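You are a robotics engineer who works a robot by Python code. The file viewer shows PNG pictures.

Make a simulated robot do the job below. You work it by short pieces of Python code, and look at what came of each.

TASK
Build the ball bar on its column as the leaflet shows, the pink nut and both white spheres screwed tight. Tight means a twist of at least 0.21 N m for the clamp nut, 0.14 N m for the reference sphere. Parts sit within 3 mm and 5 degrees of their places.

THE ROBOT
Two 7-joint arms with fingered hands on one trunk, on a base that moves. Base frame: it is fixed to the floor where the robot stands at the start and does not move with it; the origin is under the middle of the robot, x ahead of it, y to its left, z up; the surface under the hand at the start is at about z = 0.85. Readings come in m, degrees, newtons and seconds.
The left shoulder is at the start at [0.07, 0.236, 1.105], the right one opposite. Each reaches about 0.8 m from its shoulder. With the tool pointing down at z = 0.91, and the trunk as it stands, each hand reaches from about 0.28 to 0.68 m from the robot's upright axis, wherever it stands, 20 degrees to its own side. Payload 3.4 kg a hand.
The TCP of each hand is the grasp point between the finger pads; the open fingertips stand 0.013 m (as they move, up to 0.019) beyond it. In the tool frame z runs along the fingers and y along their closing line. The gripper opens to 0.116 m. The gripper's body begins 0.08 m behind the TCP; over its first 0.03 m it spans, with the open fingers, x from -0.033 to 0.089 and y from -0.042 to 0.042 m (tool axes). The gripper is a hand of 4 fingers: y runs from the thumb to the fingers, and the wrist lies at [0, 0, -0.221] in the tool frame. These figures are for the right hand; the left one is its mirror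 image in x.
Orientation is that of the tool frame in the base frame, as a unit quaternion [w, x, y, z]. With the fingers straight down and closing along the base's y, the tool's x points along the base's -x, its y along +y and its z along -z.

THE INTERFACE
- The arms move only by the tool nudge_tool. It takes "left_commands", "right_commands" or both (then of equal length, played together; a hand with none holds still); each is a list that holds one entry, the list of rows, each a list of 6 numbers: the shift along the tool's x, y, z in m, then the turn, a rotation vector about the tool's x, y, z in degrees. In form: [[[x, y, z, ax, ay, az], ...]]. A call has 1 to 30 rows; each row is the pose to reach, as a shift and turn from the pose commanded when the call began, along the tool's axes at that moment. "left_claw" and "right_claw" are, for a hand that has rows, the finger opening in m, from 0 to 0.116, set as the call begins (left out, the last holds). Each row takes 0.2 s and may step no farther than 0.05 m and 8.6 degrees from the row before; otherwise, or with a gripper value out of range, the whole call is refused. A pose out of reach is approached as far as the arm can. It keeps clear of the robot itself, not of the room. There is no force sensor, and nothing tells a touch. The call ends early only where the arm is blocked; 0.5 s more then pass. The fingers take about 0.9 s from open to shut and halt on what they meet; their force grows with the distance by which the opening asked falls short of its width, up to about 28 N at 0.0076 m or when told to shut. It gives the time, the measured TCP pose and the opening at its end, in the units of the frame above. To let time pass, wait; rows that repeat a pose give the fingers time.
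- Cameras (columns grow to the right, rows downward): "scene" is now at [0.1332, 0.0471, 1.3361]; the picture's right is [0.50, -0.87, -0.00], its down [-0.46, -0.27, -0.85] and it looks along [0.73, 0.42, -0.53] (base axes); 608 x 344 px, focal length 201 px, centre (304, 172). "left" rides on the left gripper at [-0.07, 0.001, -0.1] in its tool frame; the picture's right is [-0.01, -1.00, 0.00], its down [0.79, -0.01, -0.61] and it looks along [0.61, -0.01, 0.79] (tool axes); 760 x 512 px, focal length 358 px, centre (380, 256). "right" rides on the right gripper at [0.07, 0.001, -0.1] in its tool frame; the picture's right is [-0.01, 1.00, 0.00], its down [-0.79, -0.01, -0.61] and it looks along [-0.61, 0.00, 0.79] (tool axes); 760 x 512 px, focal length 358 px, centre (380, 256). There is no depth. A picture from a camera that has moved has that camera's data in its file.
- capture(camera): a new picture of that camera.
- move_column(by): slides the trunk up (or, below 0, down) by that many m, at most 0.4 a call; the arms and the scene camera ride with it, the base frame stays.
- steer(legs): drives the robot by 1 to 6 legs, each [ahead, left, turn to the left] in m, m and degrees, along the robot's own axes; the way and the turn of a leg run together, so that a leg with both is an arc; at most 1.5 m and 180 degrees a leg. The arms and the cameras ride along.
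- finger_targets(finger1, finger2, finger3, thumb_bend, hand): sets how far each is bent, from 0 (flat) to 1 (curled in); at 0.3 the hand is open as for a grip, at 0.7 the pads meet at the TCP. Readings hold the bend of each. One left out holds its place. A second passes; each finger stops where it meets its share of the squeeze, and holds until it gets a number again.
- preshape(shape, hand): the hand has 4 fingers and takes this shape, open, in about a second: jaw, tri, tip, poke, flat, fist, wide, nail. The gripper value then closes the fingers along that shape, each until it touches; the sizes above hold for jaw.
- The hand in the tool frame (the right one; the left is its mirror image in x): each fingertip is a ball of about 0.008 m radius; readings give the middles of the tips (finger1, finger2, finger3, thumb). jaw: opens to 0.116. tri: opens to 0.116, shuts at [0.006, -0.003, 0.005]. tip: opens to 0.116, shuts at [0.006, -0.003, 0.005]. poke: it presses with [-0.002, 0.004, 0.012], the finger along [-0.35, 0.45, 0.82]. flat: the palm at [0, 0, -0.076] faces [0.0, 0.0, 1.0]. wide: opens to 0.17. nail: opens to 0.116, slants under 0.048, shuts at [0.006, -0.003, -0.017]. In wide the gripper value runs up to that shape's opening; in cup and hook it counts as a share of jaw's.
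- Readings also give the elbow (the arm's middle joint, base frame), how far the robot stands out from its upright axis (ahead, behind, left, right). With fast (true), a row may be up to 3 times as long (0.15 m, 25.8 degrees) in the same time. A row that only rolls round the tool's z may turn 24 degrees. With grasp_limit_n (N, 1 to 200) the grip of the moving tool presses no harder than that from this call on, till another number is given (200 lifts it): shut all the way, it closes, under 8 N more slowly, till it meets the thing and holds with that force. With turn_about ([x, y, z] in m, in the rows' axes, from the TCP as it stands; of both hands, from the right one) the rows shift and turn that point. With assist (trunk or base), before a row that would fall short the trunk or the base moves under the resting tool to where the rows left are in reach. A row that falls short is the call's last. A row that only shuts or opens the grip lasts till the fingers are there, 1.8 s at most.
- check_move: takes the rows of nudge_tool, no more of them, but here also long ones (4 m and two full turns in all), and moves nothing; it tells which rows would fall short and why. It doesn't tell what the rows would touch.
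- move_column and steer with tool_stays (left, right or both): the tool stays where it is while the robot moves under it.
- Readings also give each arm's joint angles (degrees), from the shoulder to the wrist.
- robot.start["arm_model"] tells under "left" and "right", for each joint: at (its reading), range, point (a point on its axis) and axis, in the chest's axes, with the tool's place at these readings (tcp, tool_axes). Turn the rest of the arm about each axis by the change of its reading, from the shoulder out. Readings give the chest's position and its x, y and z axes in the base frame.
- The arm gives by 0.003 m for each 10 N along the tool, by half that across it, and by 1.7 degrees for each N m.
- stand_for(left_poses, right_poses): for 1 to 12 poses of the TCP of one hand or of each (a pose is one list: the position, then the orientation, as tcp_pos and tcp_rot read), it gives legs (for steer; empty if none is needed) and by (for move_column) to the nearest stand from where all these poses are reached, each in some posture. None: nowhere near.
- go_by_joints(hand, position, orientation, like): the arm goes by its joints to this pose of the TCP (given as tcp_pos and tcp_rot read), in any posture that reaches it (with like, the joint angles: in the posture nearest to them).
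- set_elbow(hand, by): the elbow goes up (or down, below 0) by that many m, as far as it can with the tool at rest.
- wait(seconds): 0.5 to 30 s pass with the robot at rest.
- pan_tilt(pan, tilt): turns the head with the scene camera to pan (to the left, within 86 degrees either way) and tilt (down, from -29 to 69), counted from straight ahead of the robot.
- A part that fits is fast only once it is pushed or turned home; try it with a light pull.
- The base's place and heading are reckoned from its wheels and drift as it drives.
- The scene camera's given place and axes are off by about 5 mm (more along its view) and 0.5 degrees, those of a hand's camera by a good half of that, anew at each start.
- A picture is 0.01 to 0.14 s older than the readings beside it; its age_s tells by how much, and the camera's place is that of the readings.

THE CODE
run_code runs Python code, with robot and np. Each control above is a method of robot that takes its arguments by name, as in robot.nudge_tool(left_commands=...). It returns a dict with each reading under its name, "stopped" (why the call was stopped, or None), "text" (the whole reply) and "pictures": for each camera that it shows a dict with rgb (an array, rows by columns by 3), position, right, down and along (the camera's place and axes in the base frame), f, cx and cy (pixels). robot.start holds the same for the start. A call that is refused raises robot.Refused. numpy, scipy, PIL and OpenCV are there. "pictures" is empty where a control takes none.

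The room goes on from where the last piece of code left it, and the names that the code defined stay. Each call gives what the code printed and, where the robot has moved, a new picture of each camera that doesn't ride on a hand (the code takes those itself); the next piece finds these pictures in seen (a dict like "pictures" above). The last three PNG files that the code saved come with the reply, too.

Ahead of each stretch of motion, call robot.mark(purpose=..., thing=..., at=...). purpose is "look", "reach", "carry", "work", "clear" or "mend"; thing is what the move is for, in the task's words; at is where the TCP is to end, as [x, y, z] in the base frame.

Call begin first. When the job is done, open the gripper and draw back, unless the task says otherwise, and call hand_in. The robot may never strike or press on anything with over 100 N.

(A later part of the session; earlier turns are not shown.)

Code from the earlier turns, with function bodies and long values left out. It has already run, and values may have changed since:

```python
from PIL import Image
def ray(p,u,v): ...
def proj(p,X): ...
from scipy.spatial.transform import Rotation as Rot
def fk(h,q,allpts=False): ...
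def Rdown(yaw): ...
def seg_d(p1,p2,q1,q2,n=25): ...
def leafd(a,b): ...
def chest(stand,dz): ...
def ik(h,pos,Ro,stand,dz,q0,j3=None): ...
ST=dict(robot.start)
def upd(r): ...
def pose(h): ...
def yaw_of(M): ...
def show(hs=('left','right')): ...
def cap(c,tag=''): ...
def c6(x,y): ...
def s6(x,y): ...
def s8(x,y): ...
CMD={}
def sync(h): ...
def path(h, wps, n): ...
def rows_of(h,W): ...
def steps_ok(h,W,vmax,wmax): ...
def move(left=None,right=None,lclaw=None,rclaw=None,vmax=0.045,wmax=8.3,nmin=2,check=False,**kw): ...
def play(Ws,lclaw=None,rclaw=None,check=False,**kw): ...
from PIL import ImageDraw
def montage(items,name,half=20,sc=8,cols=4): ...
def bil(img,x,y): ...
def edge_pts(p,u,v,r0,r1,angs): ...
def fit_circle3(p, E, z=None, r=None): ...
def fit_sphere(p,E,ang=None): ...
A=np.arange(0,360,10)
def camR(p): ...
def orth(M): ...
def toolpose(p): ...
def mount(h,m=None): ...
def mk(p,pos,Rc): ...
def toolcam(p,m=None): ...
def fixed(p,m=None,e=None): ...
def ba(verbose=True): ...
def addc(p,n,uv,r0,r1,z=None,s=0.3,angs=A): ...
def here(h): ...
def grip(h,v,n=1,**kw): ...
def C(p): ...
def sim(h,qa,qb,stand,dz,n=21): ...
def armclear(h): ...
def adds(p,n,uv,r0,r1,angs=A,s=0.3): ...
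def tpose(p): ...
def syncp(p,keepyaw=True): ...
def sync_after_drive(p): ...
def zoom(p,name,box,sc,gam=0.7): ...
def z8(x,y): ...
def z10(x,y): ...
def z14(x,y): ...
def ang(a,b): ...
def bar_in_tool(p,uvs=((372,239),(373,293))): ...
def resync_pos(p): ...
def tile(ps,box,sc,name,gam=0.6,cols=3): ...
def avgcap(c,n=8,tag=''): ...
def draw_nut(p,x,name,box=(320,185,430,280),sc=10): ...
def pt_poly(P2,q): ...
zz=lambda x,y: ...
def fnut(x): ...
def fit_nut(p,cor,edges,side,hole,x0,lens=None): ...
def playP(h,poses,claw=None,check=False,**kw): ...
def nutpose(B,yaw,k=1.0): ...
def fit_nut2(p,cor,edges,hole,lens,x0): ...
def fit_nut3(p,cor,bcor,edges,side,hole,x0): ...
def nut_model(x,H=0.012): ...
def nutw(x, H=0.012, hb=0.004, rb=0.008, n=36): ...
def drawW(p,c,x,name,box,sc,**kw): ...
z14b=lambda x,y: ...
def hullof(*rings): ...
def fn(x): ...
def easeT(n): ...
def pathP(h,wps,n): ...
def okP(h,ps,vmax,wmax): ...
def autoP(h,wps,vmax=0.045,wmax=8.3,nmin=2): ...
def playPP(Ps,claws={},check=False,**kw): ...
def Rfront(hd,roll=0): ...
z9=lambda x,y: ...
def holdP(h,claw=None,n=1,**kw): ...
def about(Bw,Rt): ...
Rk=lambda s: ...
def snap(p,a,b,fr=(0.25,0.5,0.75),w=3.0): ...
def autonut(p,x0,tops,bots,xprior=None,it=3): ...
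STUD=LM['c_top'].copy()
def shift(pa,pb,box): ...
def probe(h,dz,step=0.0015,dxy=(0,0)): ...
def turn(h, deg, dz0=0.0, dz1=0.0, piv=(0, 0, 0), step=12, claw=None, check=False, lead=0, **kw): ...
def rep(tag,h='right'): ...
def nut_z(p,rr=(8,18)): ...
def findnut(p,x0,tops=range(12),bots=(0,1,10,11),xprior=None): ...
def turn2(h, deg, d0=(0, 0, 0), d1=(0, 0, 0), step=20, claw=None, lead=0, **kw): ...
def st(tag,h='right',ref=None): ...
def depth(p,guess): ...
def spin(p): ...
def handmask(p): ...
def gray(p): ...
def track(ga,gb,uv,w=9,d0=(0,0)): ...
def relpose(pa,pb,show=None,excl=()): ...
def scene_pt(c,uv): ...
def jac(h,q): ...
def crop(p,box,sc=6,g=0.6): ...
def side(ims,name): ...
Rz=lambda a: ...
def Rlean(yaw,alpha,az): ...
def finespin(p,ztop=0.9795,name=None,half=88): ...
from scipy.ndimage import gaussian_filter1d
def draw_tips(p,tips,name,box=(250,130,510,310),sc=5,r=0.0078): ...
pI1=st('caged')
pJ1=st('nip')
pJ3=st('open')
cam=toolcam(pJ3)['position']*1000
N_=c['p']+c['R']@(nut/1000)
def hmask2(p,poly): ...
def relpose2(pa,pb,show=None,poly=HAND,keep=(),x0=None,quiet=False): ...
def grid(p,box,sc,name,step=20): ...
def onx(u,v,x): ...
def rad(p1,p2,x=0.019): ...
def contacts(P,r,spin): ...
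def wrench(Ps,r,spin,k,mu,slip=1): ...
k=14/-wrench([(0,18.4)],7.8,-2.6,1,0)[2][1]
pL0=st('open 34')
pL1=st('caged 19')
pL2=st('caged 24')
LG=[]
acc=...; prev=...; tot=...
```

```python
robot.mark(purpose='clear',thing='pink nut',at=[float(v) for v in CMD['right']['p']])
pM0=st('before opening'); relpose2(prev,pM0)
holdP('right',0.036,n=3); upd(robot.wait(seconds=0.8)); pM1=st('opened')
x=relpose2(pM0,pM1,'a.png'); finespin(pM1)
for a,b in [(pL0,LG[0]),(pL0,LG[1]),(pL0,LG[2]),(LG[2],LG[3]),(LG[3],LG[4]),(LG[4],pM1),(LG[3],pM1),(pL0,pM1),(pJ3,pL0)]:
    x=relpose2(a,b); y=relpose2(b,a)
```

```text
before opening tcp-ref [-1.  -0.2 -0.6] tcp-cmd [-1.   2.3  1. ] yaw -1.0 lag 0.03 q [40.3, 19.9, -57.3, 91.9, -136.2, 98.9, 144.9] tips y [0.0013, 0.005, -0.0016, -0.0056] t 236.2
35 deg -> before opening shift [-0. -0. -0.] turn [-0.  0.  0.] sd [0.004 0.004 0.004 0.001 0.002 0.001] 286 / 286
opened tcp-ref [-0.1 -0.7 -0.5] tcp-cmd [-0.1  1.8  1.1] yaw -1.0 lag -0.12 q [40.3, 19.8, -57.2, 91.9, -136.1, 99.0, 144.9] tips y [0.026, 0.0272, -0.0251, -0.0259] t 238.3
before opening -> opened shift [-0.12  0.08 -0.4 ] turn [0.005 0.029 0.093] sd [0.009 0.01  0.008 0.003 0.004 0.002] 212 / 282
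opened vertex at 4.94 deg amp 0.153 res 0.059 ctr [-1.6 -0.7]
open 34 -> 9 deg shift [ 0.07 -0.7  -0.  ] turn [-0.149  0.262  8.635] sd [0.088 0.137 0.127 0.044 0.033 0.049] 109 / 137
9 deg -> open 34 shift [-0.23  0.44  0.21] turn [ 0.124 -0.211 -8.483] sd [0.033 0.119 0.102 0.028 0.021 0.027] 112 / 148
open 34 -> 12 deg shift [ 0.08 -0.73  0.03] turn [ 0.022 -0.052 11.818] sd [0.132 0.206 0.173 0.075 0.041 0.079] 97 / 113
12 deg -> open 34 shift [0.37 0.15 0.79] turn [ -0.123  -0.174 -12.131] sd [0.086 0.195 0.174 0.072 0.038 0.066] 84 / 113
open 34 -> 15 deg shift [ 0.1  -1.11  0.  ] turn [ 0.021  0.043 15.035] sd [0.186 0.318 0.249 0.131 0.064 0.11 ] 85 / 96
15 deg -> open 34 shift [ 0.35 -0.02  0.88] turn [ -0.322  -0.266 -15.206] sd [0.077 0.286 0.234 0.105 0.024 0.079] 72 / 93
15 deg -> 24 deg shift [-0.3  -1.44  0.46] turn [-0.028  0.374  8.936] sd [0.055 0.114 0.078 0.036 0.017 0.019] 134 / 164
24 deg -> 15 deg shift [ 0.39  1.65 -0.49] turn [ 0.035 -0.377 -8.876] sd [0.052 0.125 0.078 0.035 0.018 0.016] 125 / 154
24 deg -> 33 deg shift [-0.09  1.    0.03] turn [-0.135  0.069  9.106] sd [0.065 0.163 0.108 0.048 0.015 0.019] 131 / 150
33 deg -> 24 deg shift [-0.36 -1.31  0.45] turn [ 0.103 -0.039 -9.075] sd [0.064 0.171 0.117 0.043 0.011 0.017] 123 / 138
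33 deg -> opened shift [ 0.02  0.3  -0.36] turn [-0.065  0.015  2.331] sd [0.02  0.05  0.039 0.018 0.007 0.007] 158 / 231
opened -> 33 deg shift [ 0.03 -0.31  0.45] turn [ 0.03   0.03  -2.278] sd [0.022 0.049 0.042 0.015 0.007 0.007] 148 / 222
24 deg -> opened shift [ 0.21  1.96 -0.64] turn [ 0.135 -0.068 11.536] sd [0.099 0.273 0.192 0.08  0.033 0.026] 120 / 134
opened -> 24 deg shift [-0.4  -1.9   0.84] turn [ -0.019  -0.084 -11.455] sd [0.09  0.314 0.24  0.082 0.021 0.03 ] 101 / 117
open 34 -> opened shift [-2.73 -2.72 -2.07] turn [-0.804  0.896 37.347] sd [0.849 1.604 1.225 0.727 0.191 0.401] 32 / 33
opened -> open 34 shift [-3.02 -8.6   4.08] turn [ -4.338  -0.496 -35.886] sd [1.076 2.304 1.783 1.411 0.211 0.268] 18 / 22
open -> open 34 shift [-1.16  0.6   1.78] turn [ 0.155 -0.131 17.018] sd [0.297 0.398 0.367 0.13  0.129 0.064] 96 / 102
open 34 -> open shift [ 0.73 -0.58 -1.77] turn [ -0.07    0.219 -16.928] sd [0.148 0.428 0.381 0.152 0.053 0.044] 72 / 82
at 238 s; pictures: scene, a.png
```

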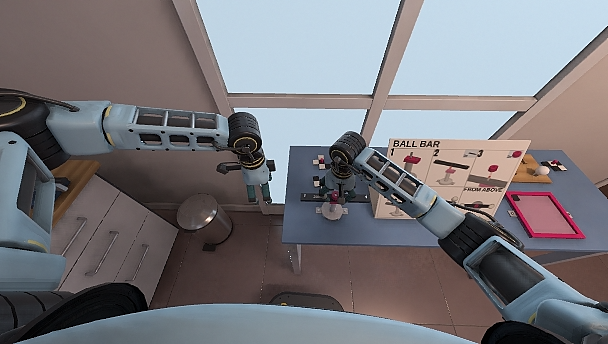

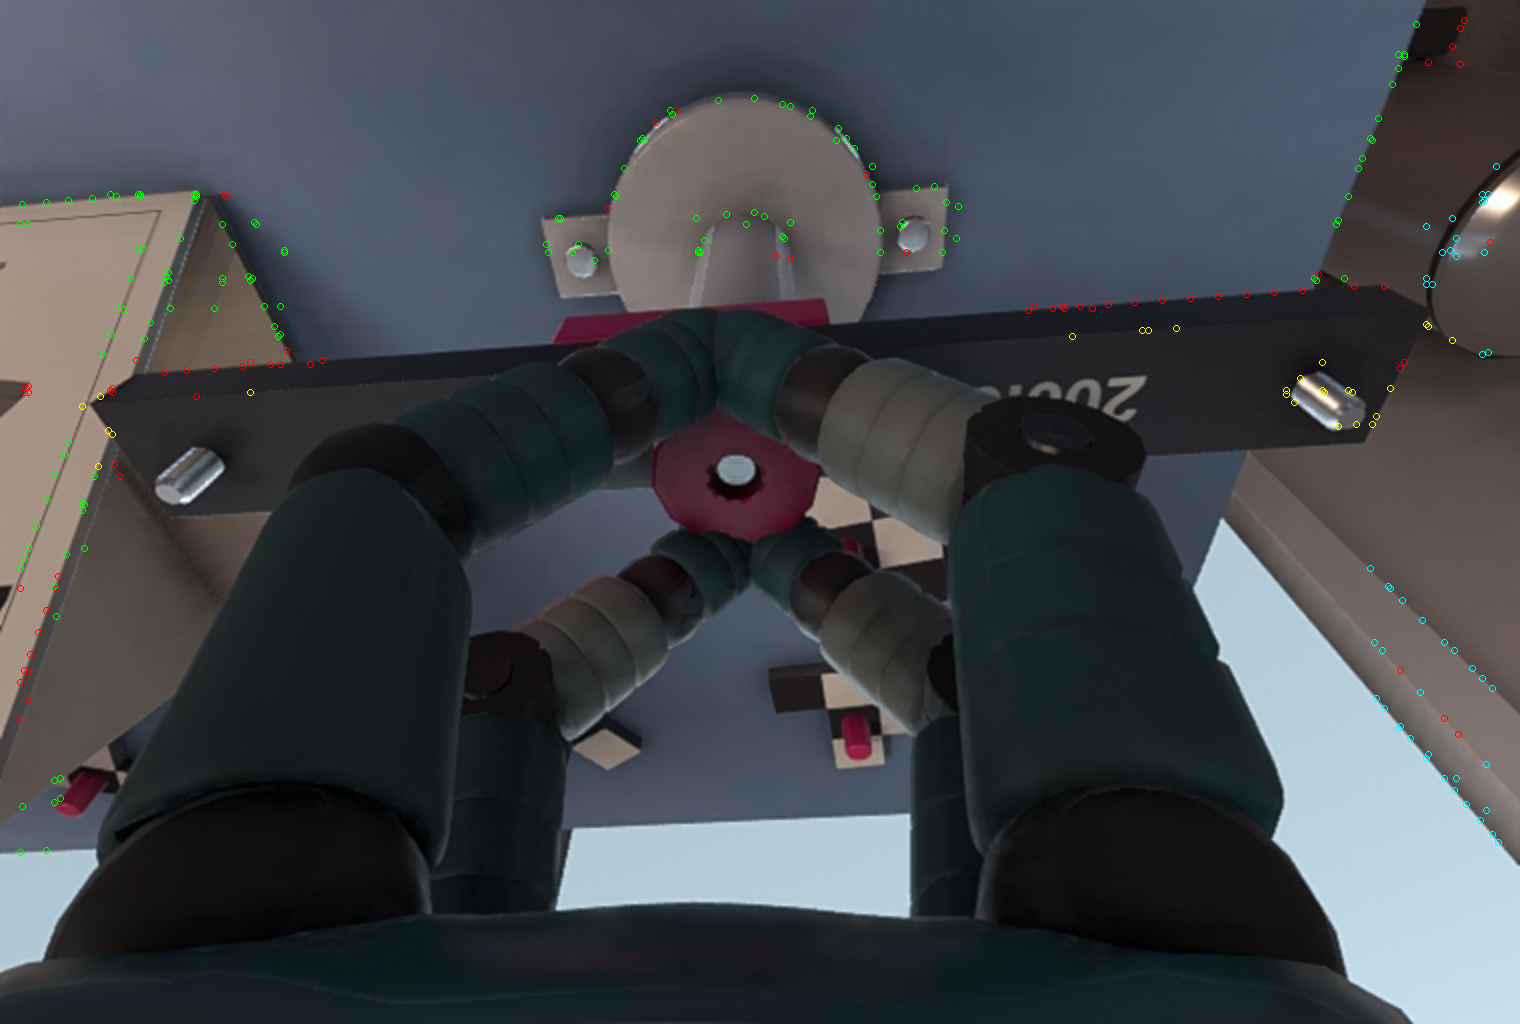

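```python
def seams(p):
    t=toolcam(p); g=gray(p); out=[]
    for (v0,v1,u0,u1,x) in [(165,192,350,378,0.019),(272,288,364,388,-0.019)]:
        pr=gaussian_filter1d(g[v0:v1,u0:u1].mean(0),0.8); lap=pr[:-4]+pr[4:]-2*pr[2:-2]; i=np.argmax(lap[1:-1])+1
        u=u0+2+i+0.5+0.5*(lap[i-1]-lap[i+1])/(lap[i-1]-2*lap[i]+lap[i+1]); d=ray(t,u,(v0+v1)/2); out.append((t['position']+d*(x-t['position'][0])/d[0])[1]*1000)
    return out
def nutxy(p):
    t=toolcam(p); E=edge_pts(p,369,236,6,16,A); c=fit_circle3(t,E,-0.001)[0]; d=ray(t,*c); X=t['position']+d*(-0.001-t['position'][2])/d[2]; return X[:2]*1000
for q,yaw,sep in [(pI1,91,5.6),(pJ1,51,5.3),(pL1,34,11),(pL2,34,10),(LG[0],25,9),(LG[1],22,9),(LG[2],19,9),(LG[3],10,8.2),(LG[4],1,7.1),(LG[5],-1,6.7)]:
    a,b=seams(q); n=nutxy(q); s=(yaw-4.5+15)%30-15
    Pj=np.array([(19.2,a+sep/2),(19.2,a-sep/2),(-19,b+sep/2),(-19,b-sep/2)])-[0.1,n[1]]
    print(q['tag'],'seams',np.round([a,b],2),'nut',np.round(n,2),'spin',s,'phases',np.round([s-np.degrees((a-n[1])/19),s+np.degrees((b-n[1])/19)],1),'model T %.3f'%wrench(Pj,7.8,s,k,0.32)[0])
```

```text
caged seams [0.79 0.96] nut [-0.3   0.65] spin -3.5 phases [-3.9 -2.6] model T 0.168
nip seams [-0.03  1.45] nut [0.39 0.14] spin -13.5 phases [-13.   -9.6] model T 0.152
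caged 19 seams [-1.99  1.31] nut [ 0.82 -0.12] spin -0.5 phases [5.2 3.8] model T 0.009
caged 24 seams [-2.03  1.43] nut [ 0.73 -0.06] spin -0.5 phases [5.5 4. ] model T -0.009
9 deg seams [-2.42  1.77] nut [0.97 0.08] spin -9.5 phases [-2.  -4.4] model T 0.171
12 deg seams [-2.39  1.64] nut [0.98 0.04] spin -12.5 phases [-5.2 -7.7] model T 0.232
15 deg seams [-2.38  1.73] nut [1.03 0.47] spin 14.5 phases [23.1 18.3] model T 0.235
24 deg seams [-2.51  1.11] nut [0.34 0.97] spin 5.5 phases [16.   5.9] model T 0.096
33 deg seams [-2.7   1.46] nut [1.07 0.48] spin -3.5 phases [ 6.1 -0.5] model T 0.072
35 deg seams [-3.25  1.5 ] nut [0.98 0.07] spin -5.5 phases [ 4.5 -1.2] model T 0.088
at 238 s; pictures: none, as the robot has not moved
```

```python
xx=autonut(pM1,[1,0,-3,0,0,-5],tops=list(range(12)),bots=[0,11]); nut=cam+(xx[:3]-cam)*1.02; print(nut)
c=CMD['right']; N2=c['p']+c['R']@(nut/1000); print((N2-N_)*1000)
RA=Rlean(64,10,3); pA=(N2+N_)/2+np.array([0,0,-0.0035])-RA@np.array([0,0,0.0032])
robot.mark(purpose='reach',thing='pink nut',at=[float(v) for v in pA])
ps=autoP('right',[(c['p']+[0,0,0.006],Rlean(30,5,3)),(pA+[0,0,0.003],RA)],vmax=0.01)
playPP({'right':ps})
pQ0=st('lean 10'); print(ST['right_fingertips'])
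tp,Rm=tpose(pQ0); up=Rm.T@np.array([0,0,-1.]); rv=np.degrees(np.cross([0,0,1.],up)); x0=Rm.T@(STUD+np.array([-0.0012,-0.0004,0.00185])-tp)*1000; print(x0,rv)
xx=autonut(pQ0,np.r_[x0,rv[:2],0],tops=list(range(12)),bots=[0,11]); nut=cam+(xx[:3]-cam)*1.02; print(nut)
crop(pQ0,(230,100,530,330),4).save('a.png')
```

```text
[ 0.54 -0.16 -2.71 -1.23  2.11 -7.51] 54.7 [0.2 0.1 0.4 0.7 0.5 1.5]
[-0.775  -0.2467 -0.7885]
[ 1.1428 -0.5505 -0.7115]
lean 10 tcp-ref [-1.5 -0.6  2.8] tcp-cmd [-1.1  1.9  0.6] yaw 64.4 lag -0.14 q [47.5, 28.5, -71.3, 101.9, -135.5, 88.5, 91.6] tips y [0.026, 0.0272, -0.0251, -0.0259] t 241.1
[[0.0196, 0.026, 0.0051], [-0.0188, 0.0272, 0.0052], [-0.0197, -0.0251, 0.0051], [0.0185, -0.0259, 0.0053]]
[-0.234   0.013   0.9606] [-8.6871  4.7655  0.    ]
[ 0.59  0.05  0.83 -9.14  5.8  -0.86] 44.9 [0.2 0.1 0.3 0.6 0.5 1.6]
[-0.7288 -0.0406  2.824 ]
at 241 s; pictures: scene, a.png
```

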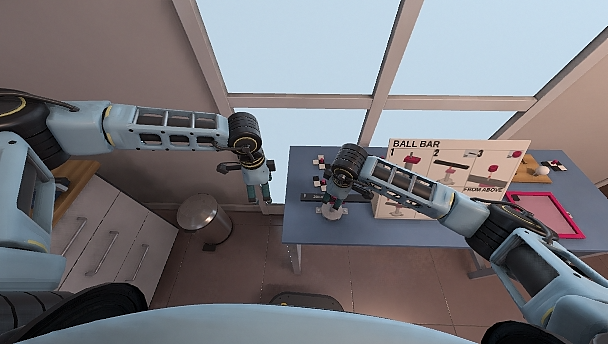

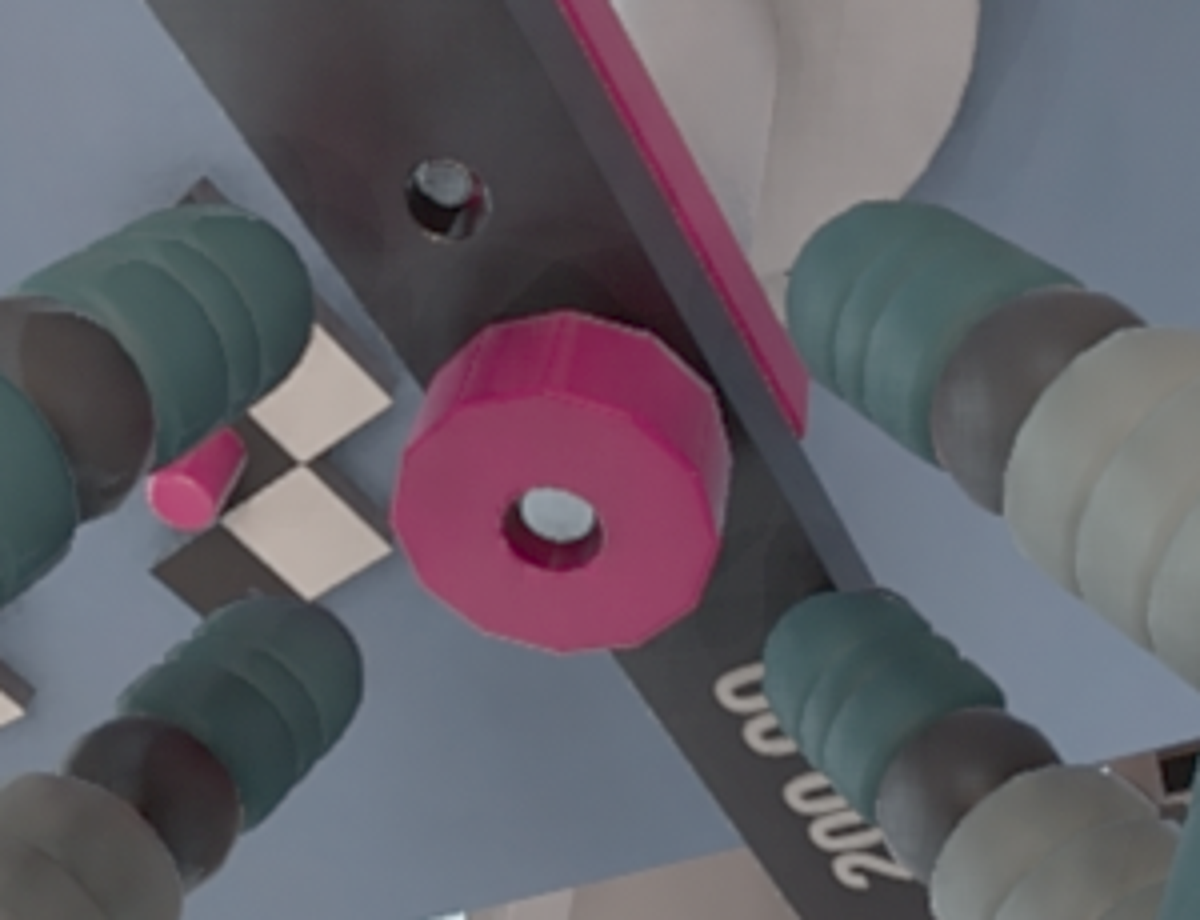

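```python
c=CMD['right']; pB=c['p']+c['R']@np.array([-0.0003,0.0005,0.0017])
robot.mark(purpose='work',thing='pink nut',at=[float(v) for v in pB])
playPP({'right':[(pB,c['R'])]*2},claws={'right':0.0},grasp_limit_n=22); upd(robot.wait(seconds=1.2))
pQ1=st('caged lean 10'); print(ST['right_fingertips'],ST['right_bend'])
relpose2(pQ0,pQ1); print(seams(pQ1),nutxy(pQ1))
tp,Rm=tpose(pQ1); print('tips in room rel. stud',[np.round((tp+Rm@np.array(t)-STUD)*1000,1) for t in ST['right_fingertips']])
side([crop(q,(280,140,470,330),4) for q in (pQ0,pQ1)],'a.png')
```

```text
caged lean 10 tcp-ref [-0.8 -0.1  2.6] tcp-cmd [-0.4  1.9  2.1] yaw 64.4 lag -0.38 q [47.3, 28.3, -71.4, 101.5, -135.7, 88.2, 91.8] tips y [0.0071, 0.0047, -0.0063, -0.0037] t 243.2
[[0.0188, 0.0071, 0.0043], [-0.0193, 0.0047, 0.0032], [-0.0184, -0.0063, 0.0034], [0.0193, -0.0037, 0.0017]] [0.71, 0.72, 0.71, 0.74]
lean 10 -> caged lean 10 shift [-0.2   0.63  2.67] turn [-0.062  0.133  0.217] sd [0.028 0.015 0.025 0.004 0.007 0.003] 190 / 232
[np.float64(2.0259243696439326), np.float64(0.1634274773555473)] [ 0.0214 -0.3006]
tips in room rel. stud [array([-14.5, -13.8,  -4.3]), array([ 4. , 19.3,  0.3]), array([13.4, 13.6,  1.7]), array([ -5.7, -19. ,  -0.1])]
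at 243 s; pictures: scene, a.png
```

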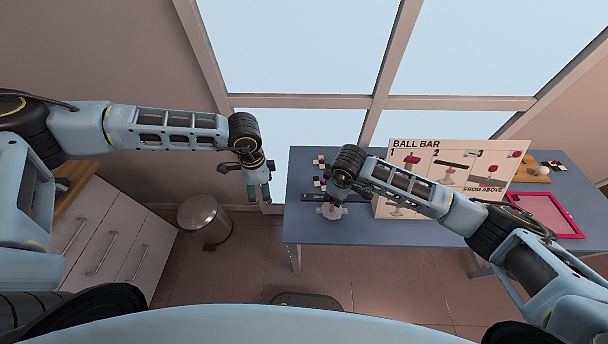

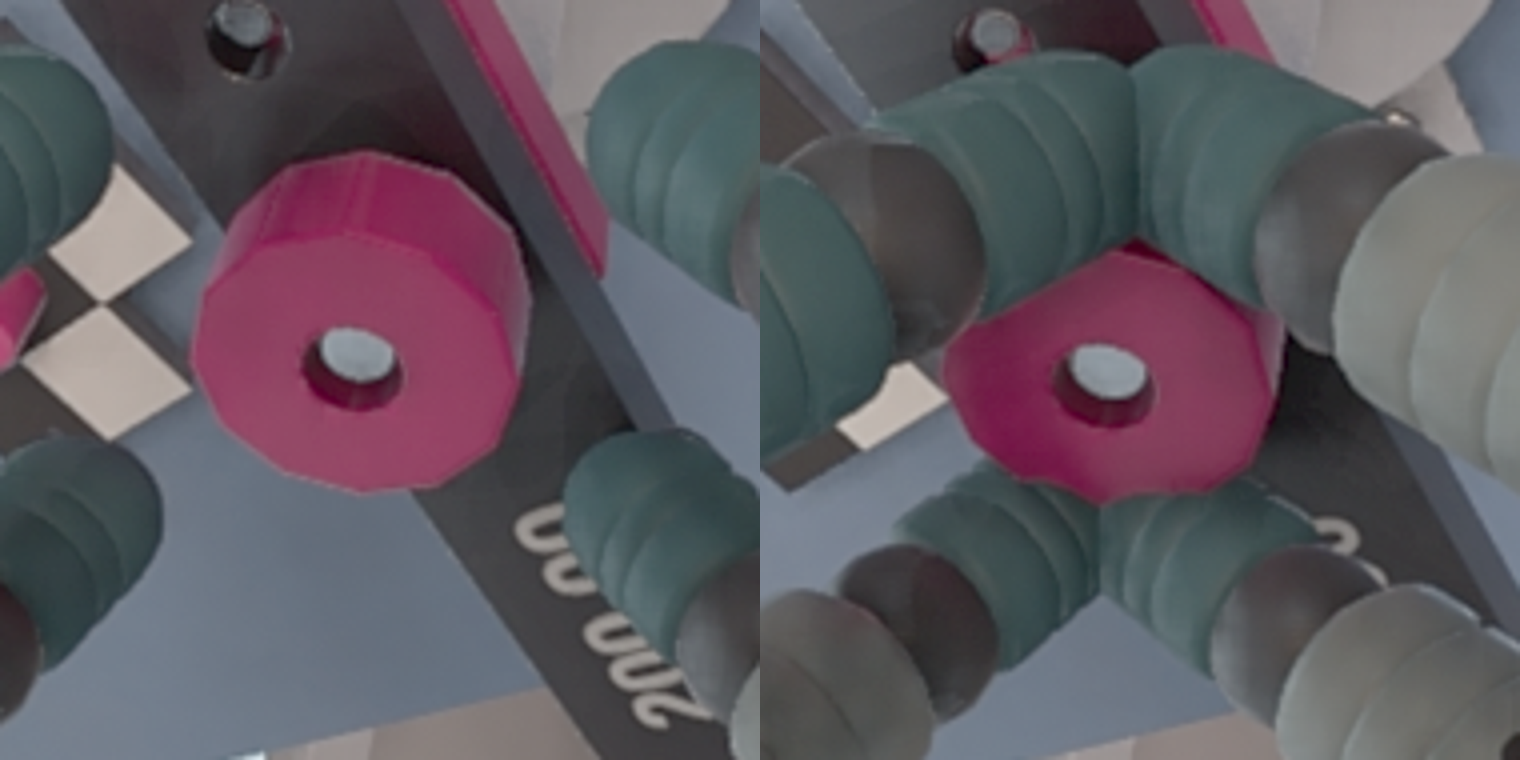

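```python
c=CMD['right']; deg=70
r=upd(robot.nudge_tool(right_commands=[[[0.,0.,0.,0.,0.,deg*(k+1)/3] for k in range(3)]]))
CMD['right']=dict(p=c['p'],R=c['R']@Rz(deg),yaw=c['yaw']-deg)
pQ2=st('nip 70'); print(ST['right_fingertips'],ST['right_bend'])
tp,Rm=tpose(pQ2); print('tips in room rel. stud',[np.round((tp+Rm@np.array(t)-STUD)*1000,1) for t in ST['right_fingertips']])
print('rot err tool',np.round(np.degrees(Rot.from_matrix(CMD['right']['R'].T@Rm).as_rotvec()),2))
a,b=seams(pQ2); n=nutxy(pQ2); s=(64-deg-4.5+15)%30-15; print(a,b,n,'phases',np.round([s-np.degrees((a-n[1])/19),s+np.degrees((b-n[1])/19)],1))
side([crop(q,(280,140,470,330),4) for q in (pQ1,pQ2)],'a.png')
```

```text
nip 70 tcp-ref [-1.2  2.8  5.3] tcp-cmd [-0.8  4.8  4.8] yaw -5.6 lag -0.40 q [35.5, 23.2, -57.4, 102.0, -145.9, 95.1, 153.1] tips y [0.0054, 0.0069, 0.0012, -0.0012] t 244.5
[[0.0198, 0.0054, 0.0044], [-0.0197, 0.0069, 0.0043], [-0.0187, 0.0012, 0.0002], [0.0197, -0.0012, 0.0009]] [0.72, 0.71, 0.75, 0.76]
tips in room rel. stud [array([-19.2,  10.3,  -2.4]), array([19.6,  7.7,  4.8]), array([17.3,  2.1,  8.4]), array([-20.4,   3.7,   0.9])]
rot err tool [-0.25 -0.37 -0.12]
0.8551712362080897 5.467604007914156 [0.6339 0.8062] phases [-10.6   3.6]
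at 244 s; pictures: scene, a.png
```

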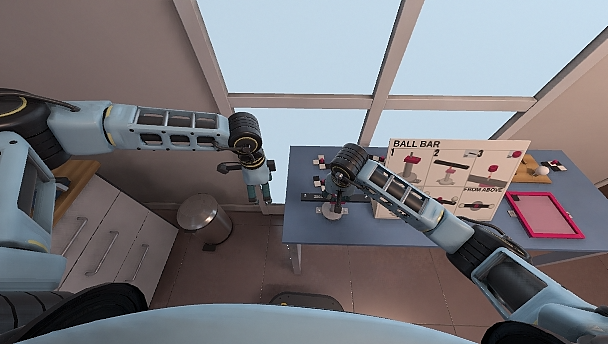

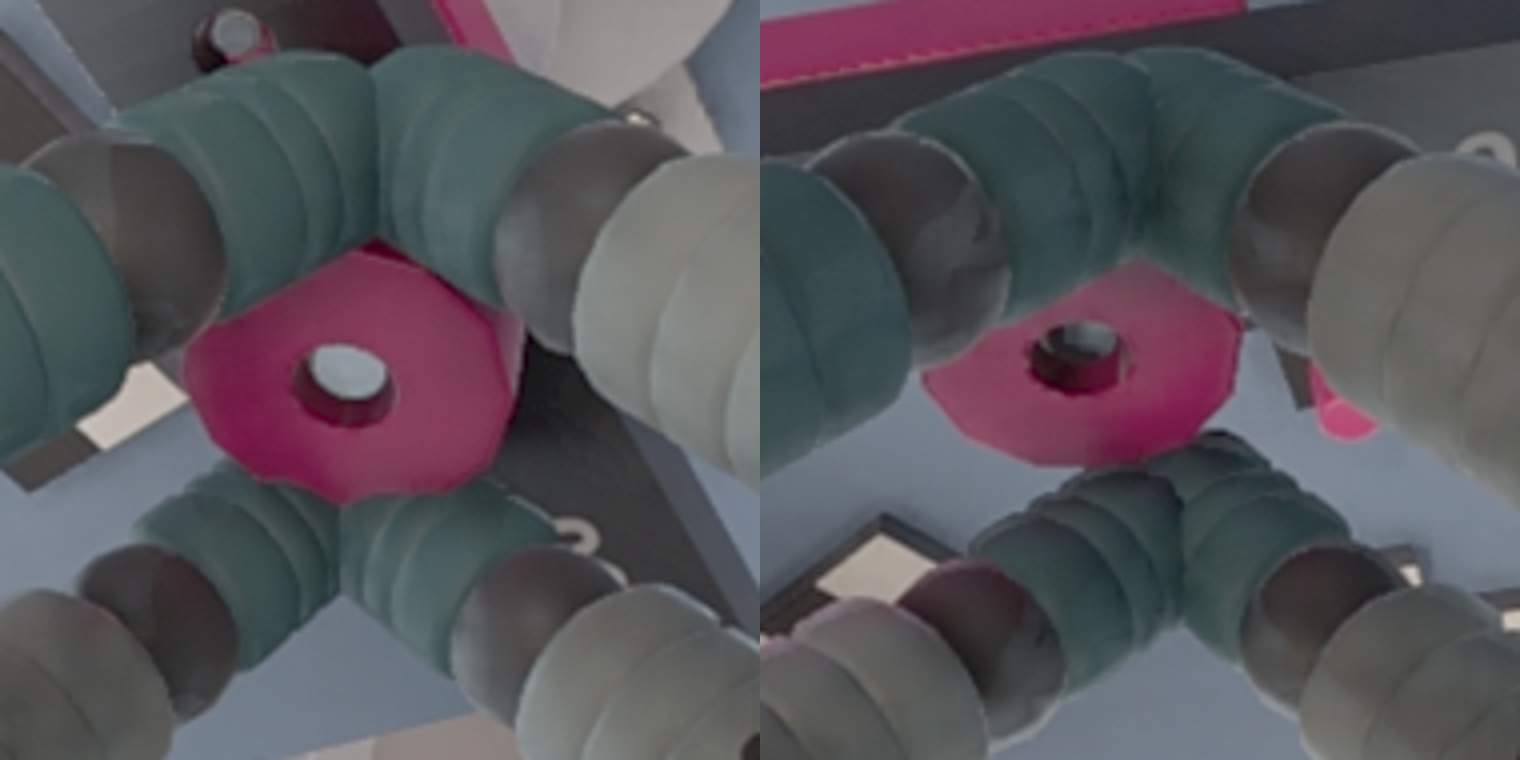

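```python
c=CMD['right']; RB=Rdown(109.3); Nn=(N2+N_)/2
pC_=Nn+np.array([0,0,0.022])-RB@np.array([0,0.058,0.0])
robot.mark(purpose='reach',thing='pink nut',at=[float(v) for v in pC_])
ps=[(c['p'],c['R'])]+autoP('right',[(c['p']+[0,0,0.022],c['R']),(pC_,RB)],vmax=0.02)
playPP({'right':ps},claws={'right':0.06},grasp_limit_n=200)
upd(robot.finger_targets(finger1=1.0,finger2=1.0,hand='right')); upd(robot.wait(seconds=0.5))
pS0=st('curled two'); print(ST['right_fingertips'],ST['right_bend'])
Image.fromarray(pS0['rgb']).resize((1520,1024),Image.BICUBIC).save('a.png')
l9=avgcap('left',4); crop(l9,(250,330,510,470),5).save('b.png')
s9=avgcap('scene',4); crop(s9,(290,120,400,230),8).save('c.png')
```

```text
curled two tcp-ref [54.  18.  23.5] tcp-cmd [-0.9  1.4  2. ] yaw 109.3 lag -0.19 q [60.0, 16.8, -73.0, 76.6, -119.6, 89.8, 35.9] tips y [-0.0209, -0.0203, -0.0382, -0.0378] t 251.0
[[0.019, -0.0209, -0.0272], [-0.0189, -0.0203, -0.0257], [-0.0194, -0.0382, 0.0051], [0.0189, -0.0378, 0.0047]] [0.93, 0.92, 0.49, 0.49]
at 251 s; pictures: scene, a.png, b.png, c.png
```

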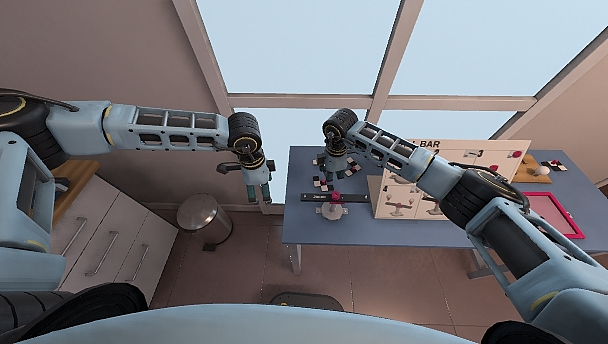

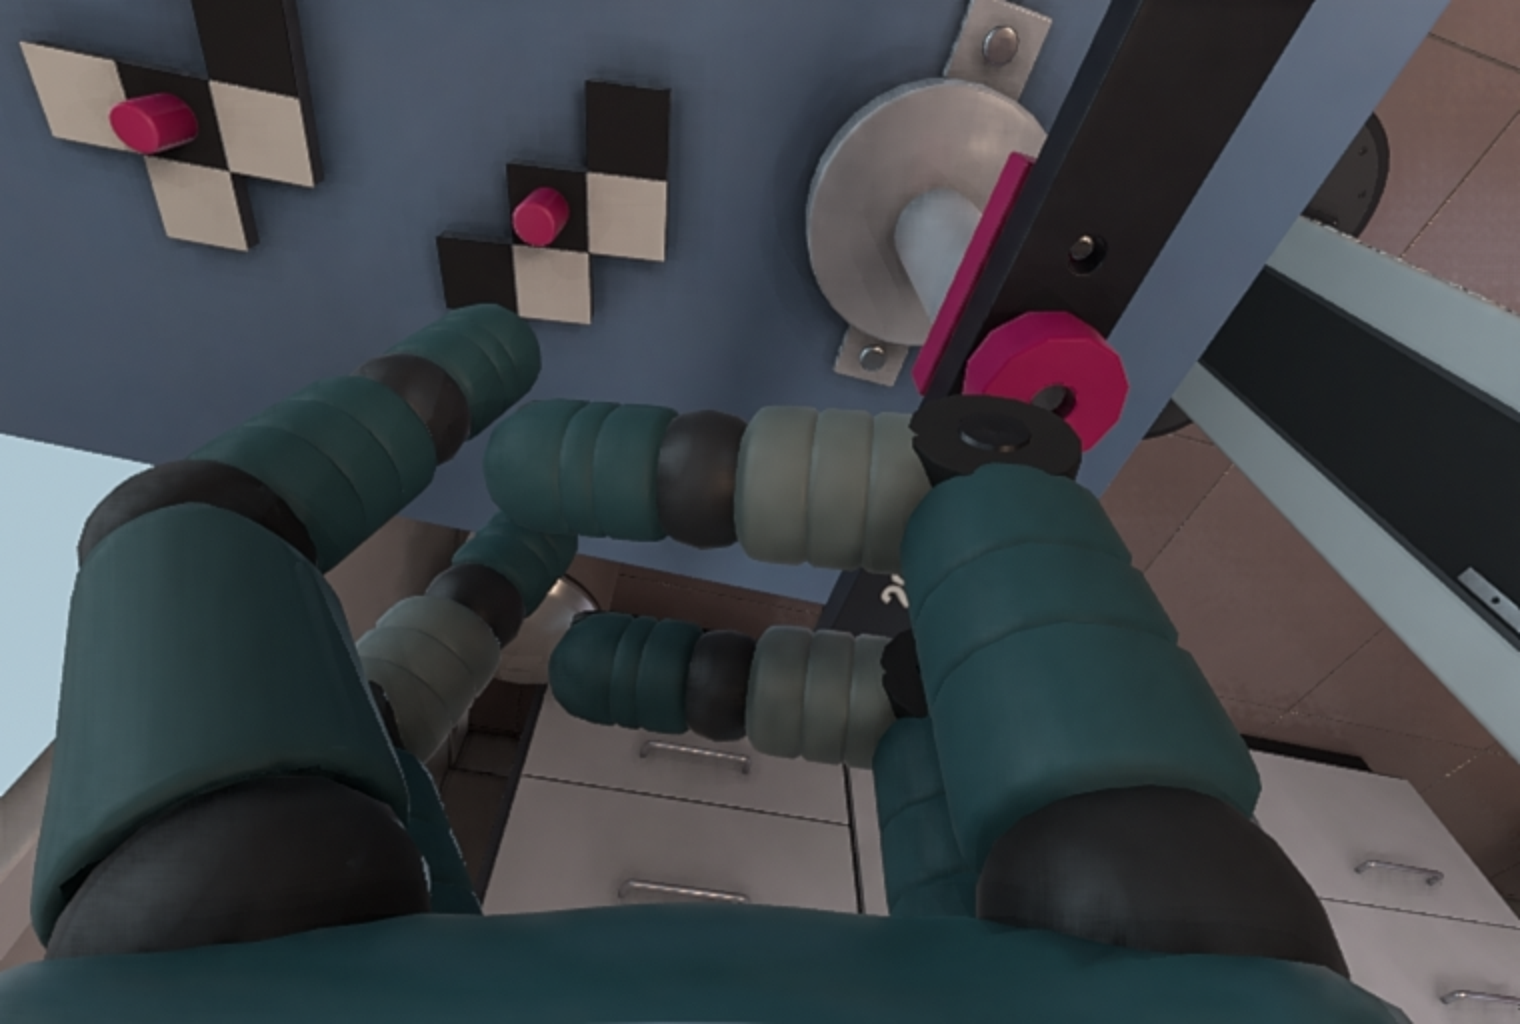

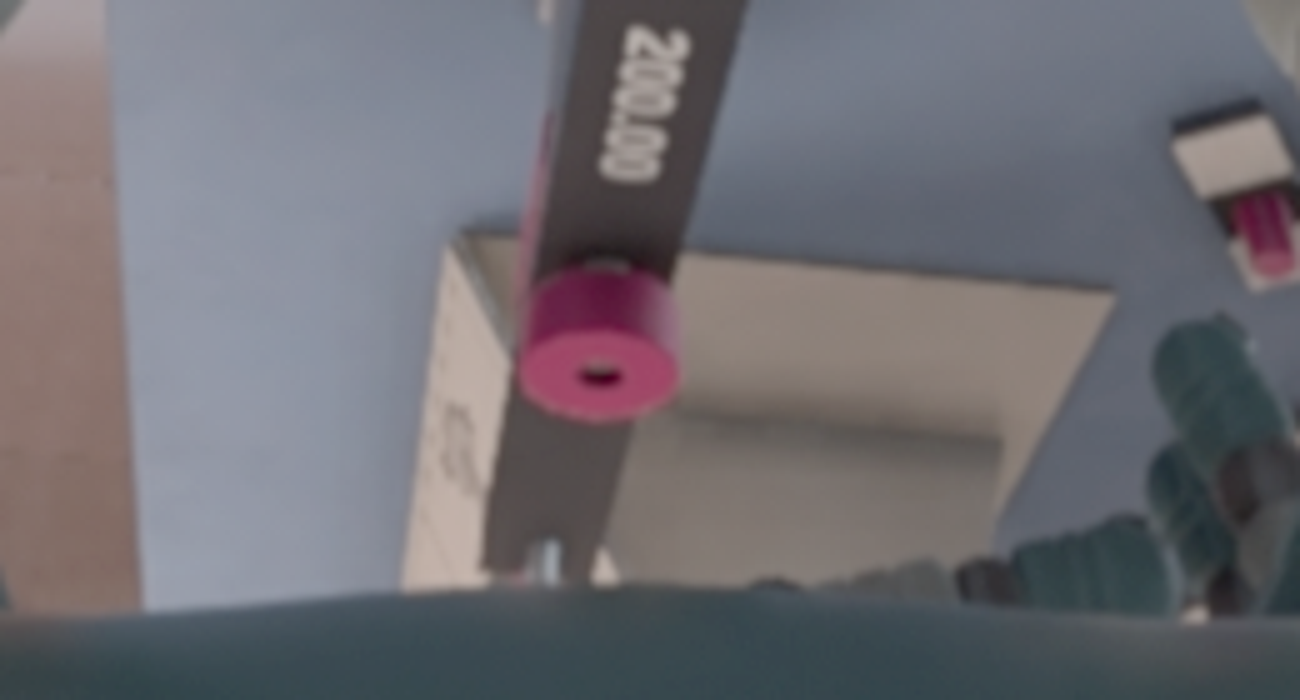

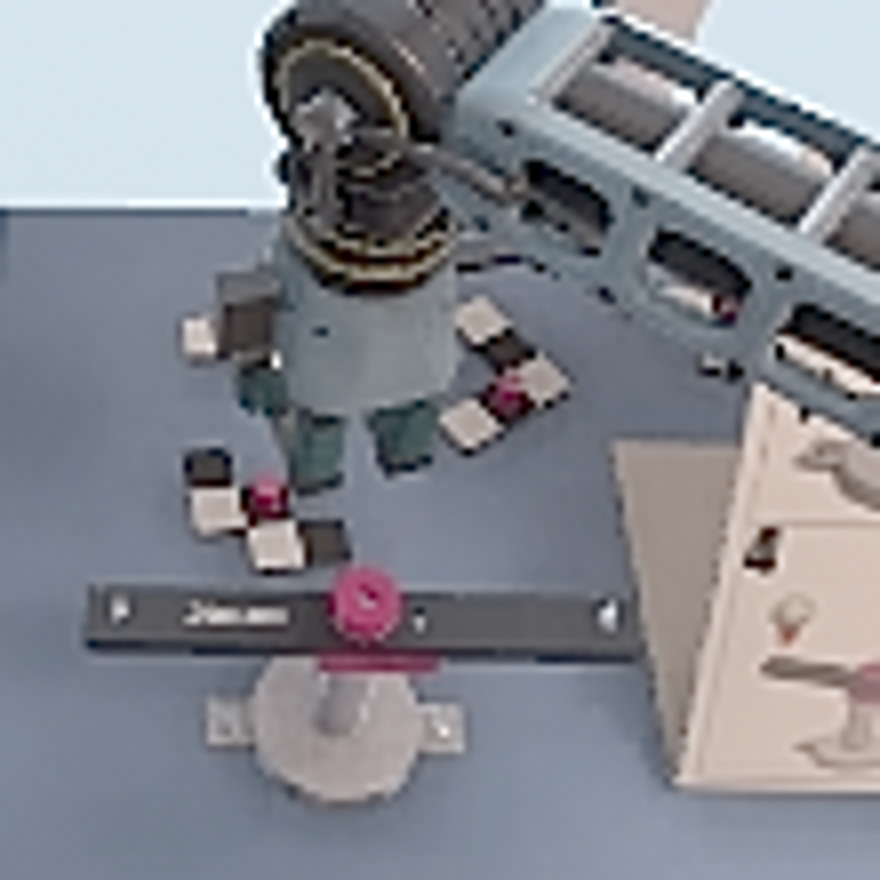

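```python
t=toolcam(pS0)
print('PIP side',onx(497,216,0.0295),'DIP1',rad((356,205),(356,274)),'tip1',rad((275,200),(275,266)),'mid1',rad((410,204),(410,283)))
print('DIP2',rad((362,315),(362,371),-0.019),'mid2',rad((420,314),(420,382),-0.019),'tip2',rad((302,307),(302,361),-0.019))
tp,Rm=tpose(pS0); print('nut top by readings',Rm.T@(STUD+np.array([-0.0012,-0.0004,0.00185])-tp)*1000)
E=np.array([q for q in edge_pts(pS0,526,200,4,14,np.radians(np.arange(-60,80,10)) if A.max()<7 else np.arange(-60,80,10))]) if False else None
def draw_circ(p,ctr,r,box,sc,name,ups=(0,)):
    t=toolcam(p); im=crop(p,box,sc); d=ImageDraw.Draw(im)
    for dz in ups:
        d.line([tuple((proj(t,np.array(ctr)/1000+[r*np.cos(a),r*np.sin(a),dz])-box[:2])*sc) for a in np.radians(np.arange(0,361,10))],fill=(0,255,0))
    d.line([tuple((proj(t,np.array(ctr)/1000+[0.00435*np.cos(a),0.00435*np.sin(a),0])-box[:2])*sc) for a in np.radians(np.arange(0,361,10))],fill=(255,255,0))
    im.save(name)
draw_circ(pS0,Rm.T@(STUD+np.array([-0.0012,-0.0004,0.00185])-tp)*1000,0.014,(440,130,600,260),8,'a.png',ups=(0,0.012))
```

```text
PIP side [ 29.5     27.4591 -37.0983] DIP1 (array([ 19. ,  -1.6, -29.8]), np.float64(8.0)) tip1 (array([ 19. , -21.2, -26.8]), np.float64(7.9)) mid1 (array([ 19. ,  10.9, -31.6]), np.float64(9.0))
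DIP2 (array([-19. ,  -1.6, -28.9]), np.float64(8.1)) mid2 (array([-19. ,  15.6, -30.8]), np.float64(9.7)) tip2 (array([-19. , -20.3, -25.4]), np.float64(8.1))
nut top by readings [-0.6043 58.2142 21.5711]
at 251 s; pictures: a.png
```

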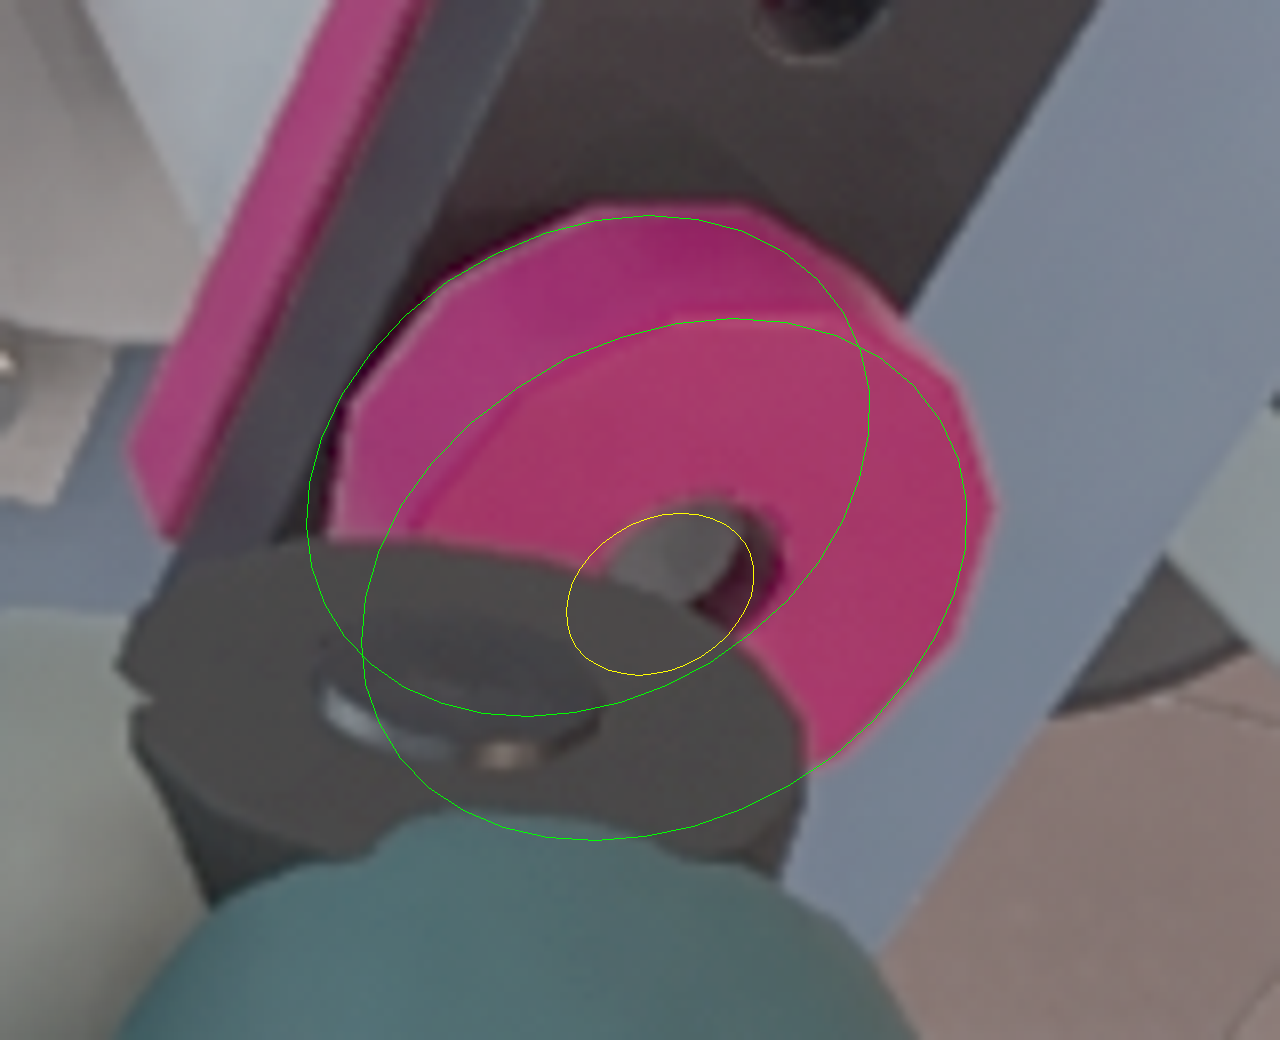

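```python
c=CMD['right']; KN=np.array([0,0.0293,-0.0345]); NT=c['p']+c['R']@np.array([0.0001,0.0593,0.0213])
Rx=lambda a:Rot.from_euler('x',a,degrees=True).as_matrix()
def knuck(yaw,s,dz=0.0,off=np.zeros(3)):
    R=Rdown(yaw)@Rx(10); yh=Rdown(yaw)[:,1]
    return NT+off+np.array([0,0,-0.005+dz])+yh*s-R@KN, R
pre=knuck(109.3,-0.021)
robot.mark(purpose='reach',thing='pink nut',at=[float(v) for v in pre[0]])
ps=autoP('right',[knuck(109.3,-0.027,0.02),pre],vmax=0.015)
playPP({'right':ps+[knuck(109.3,0.005)]+[knuck(y,0) for y in np.arange(102,62,-8)]},check=True)
playPP({'right':ps})
pS1=st('beside nut'); tp,Rm=tpose(pS1)
print('knuckle rel. nut top',np.round((tp+Rm@KN-STUD-np.array([-0.0012,-0.0004,0.00185]))*1000,1),ST['right_fingertips'])
Image.fromarray(pS1['rgb']).resize((1520,1024),Image.BICUBIC).save('a.png')
l10=avgcap('left',4); crop(l10,(290,350,480,460),7).save('b.png')
```

```text
13 rows: every row is in reach
beside nut tcp-ref [ 51.9  17.6 -32.8] tcp-cmd [0.2 2.2 0.9] yaw 109.3 lag -0.15 q [53.2, 21.4, -76.8, 82.4, -130.0, 76.4, 40.2] tips y [-0.0205, -0.0204, -0.0382, -0.0378] t 253.0
knuckle rel. nut top [20.3  6.6 -5.6] [[0.0192, -0.0205, -0.0415], [-0.0186, -0.0204, -0.041], [-0.0194, -0.0382, 0.0051], [0.0189, -0.0378, 0.0047]]
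at 253 s; pictures: scene, a.png, b.png
```

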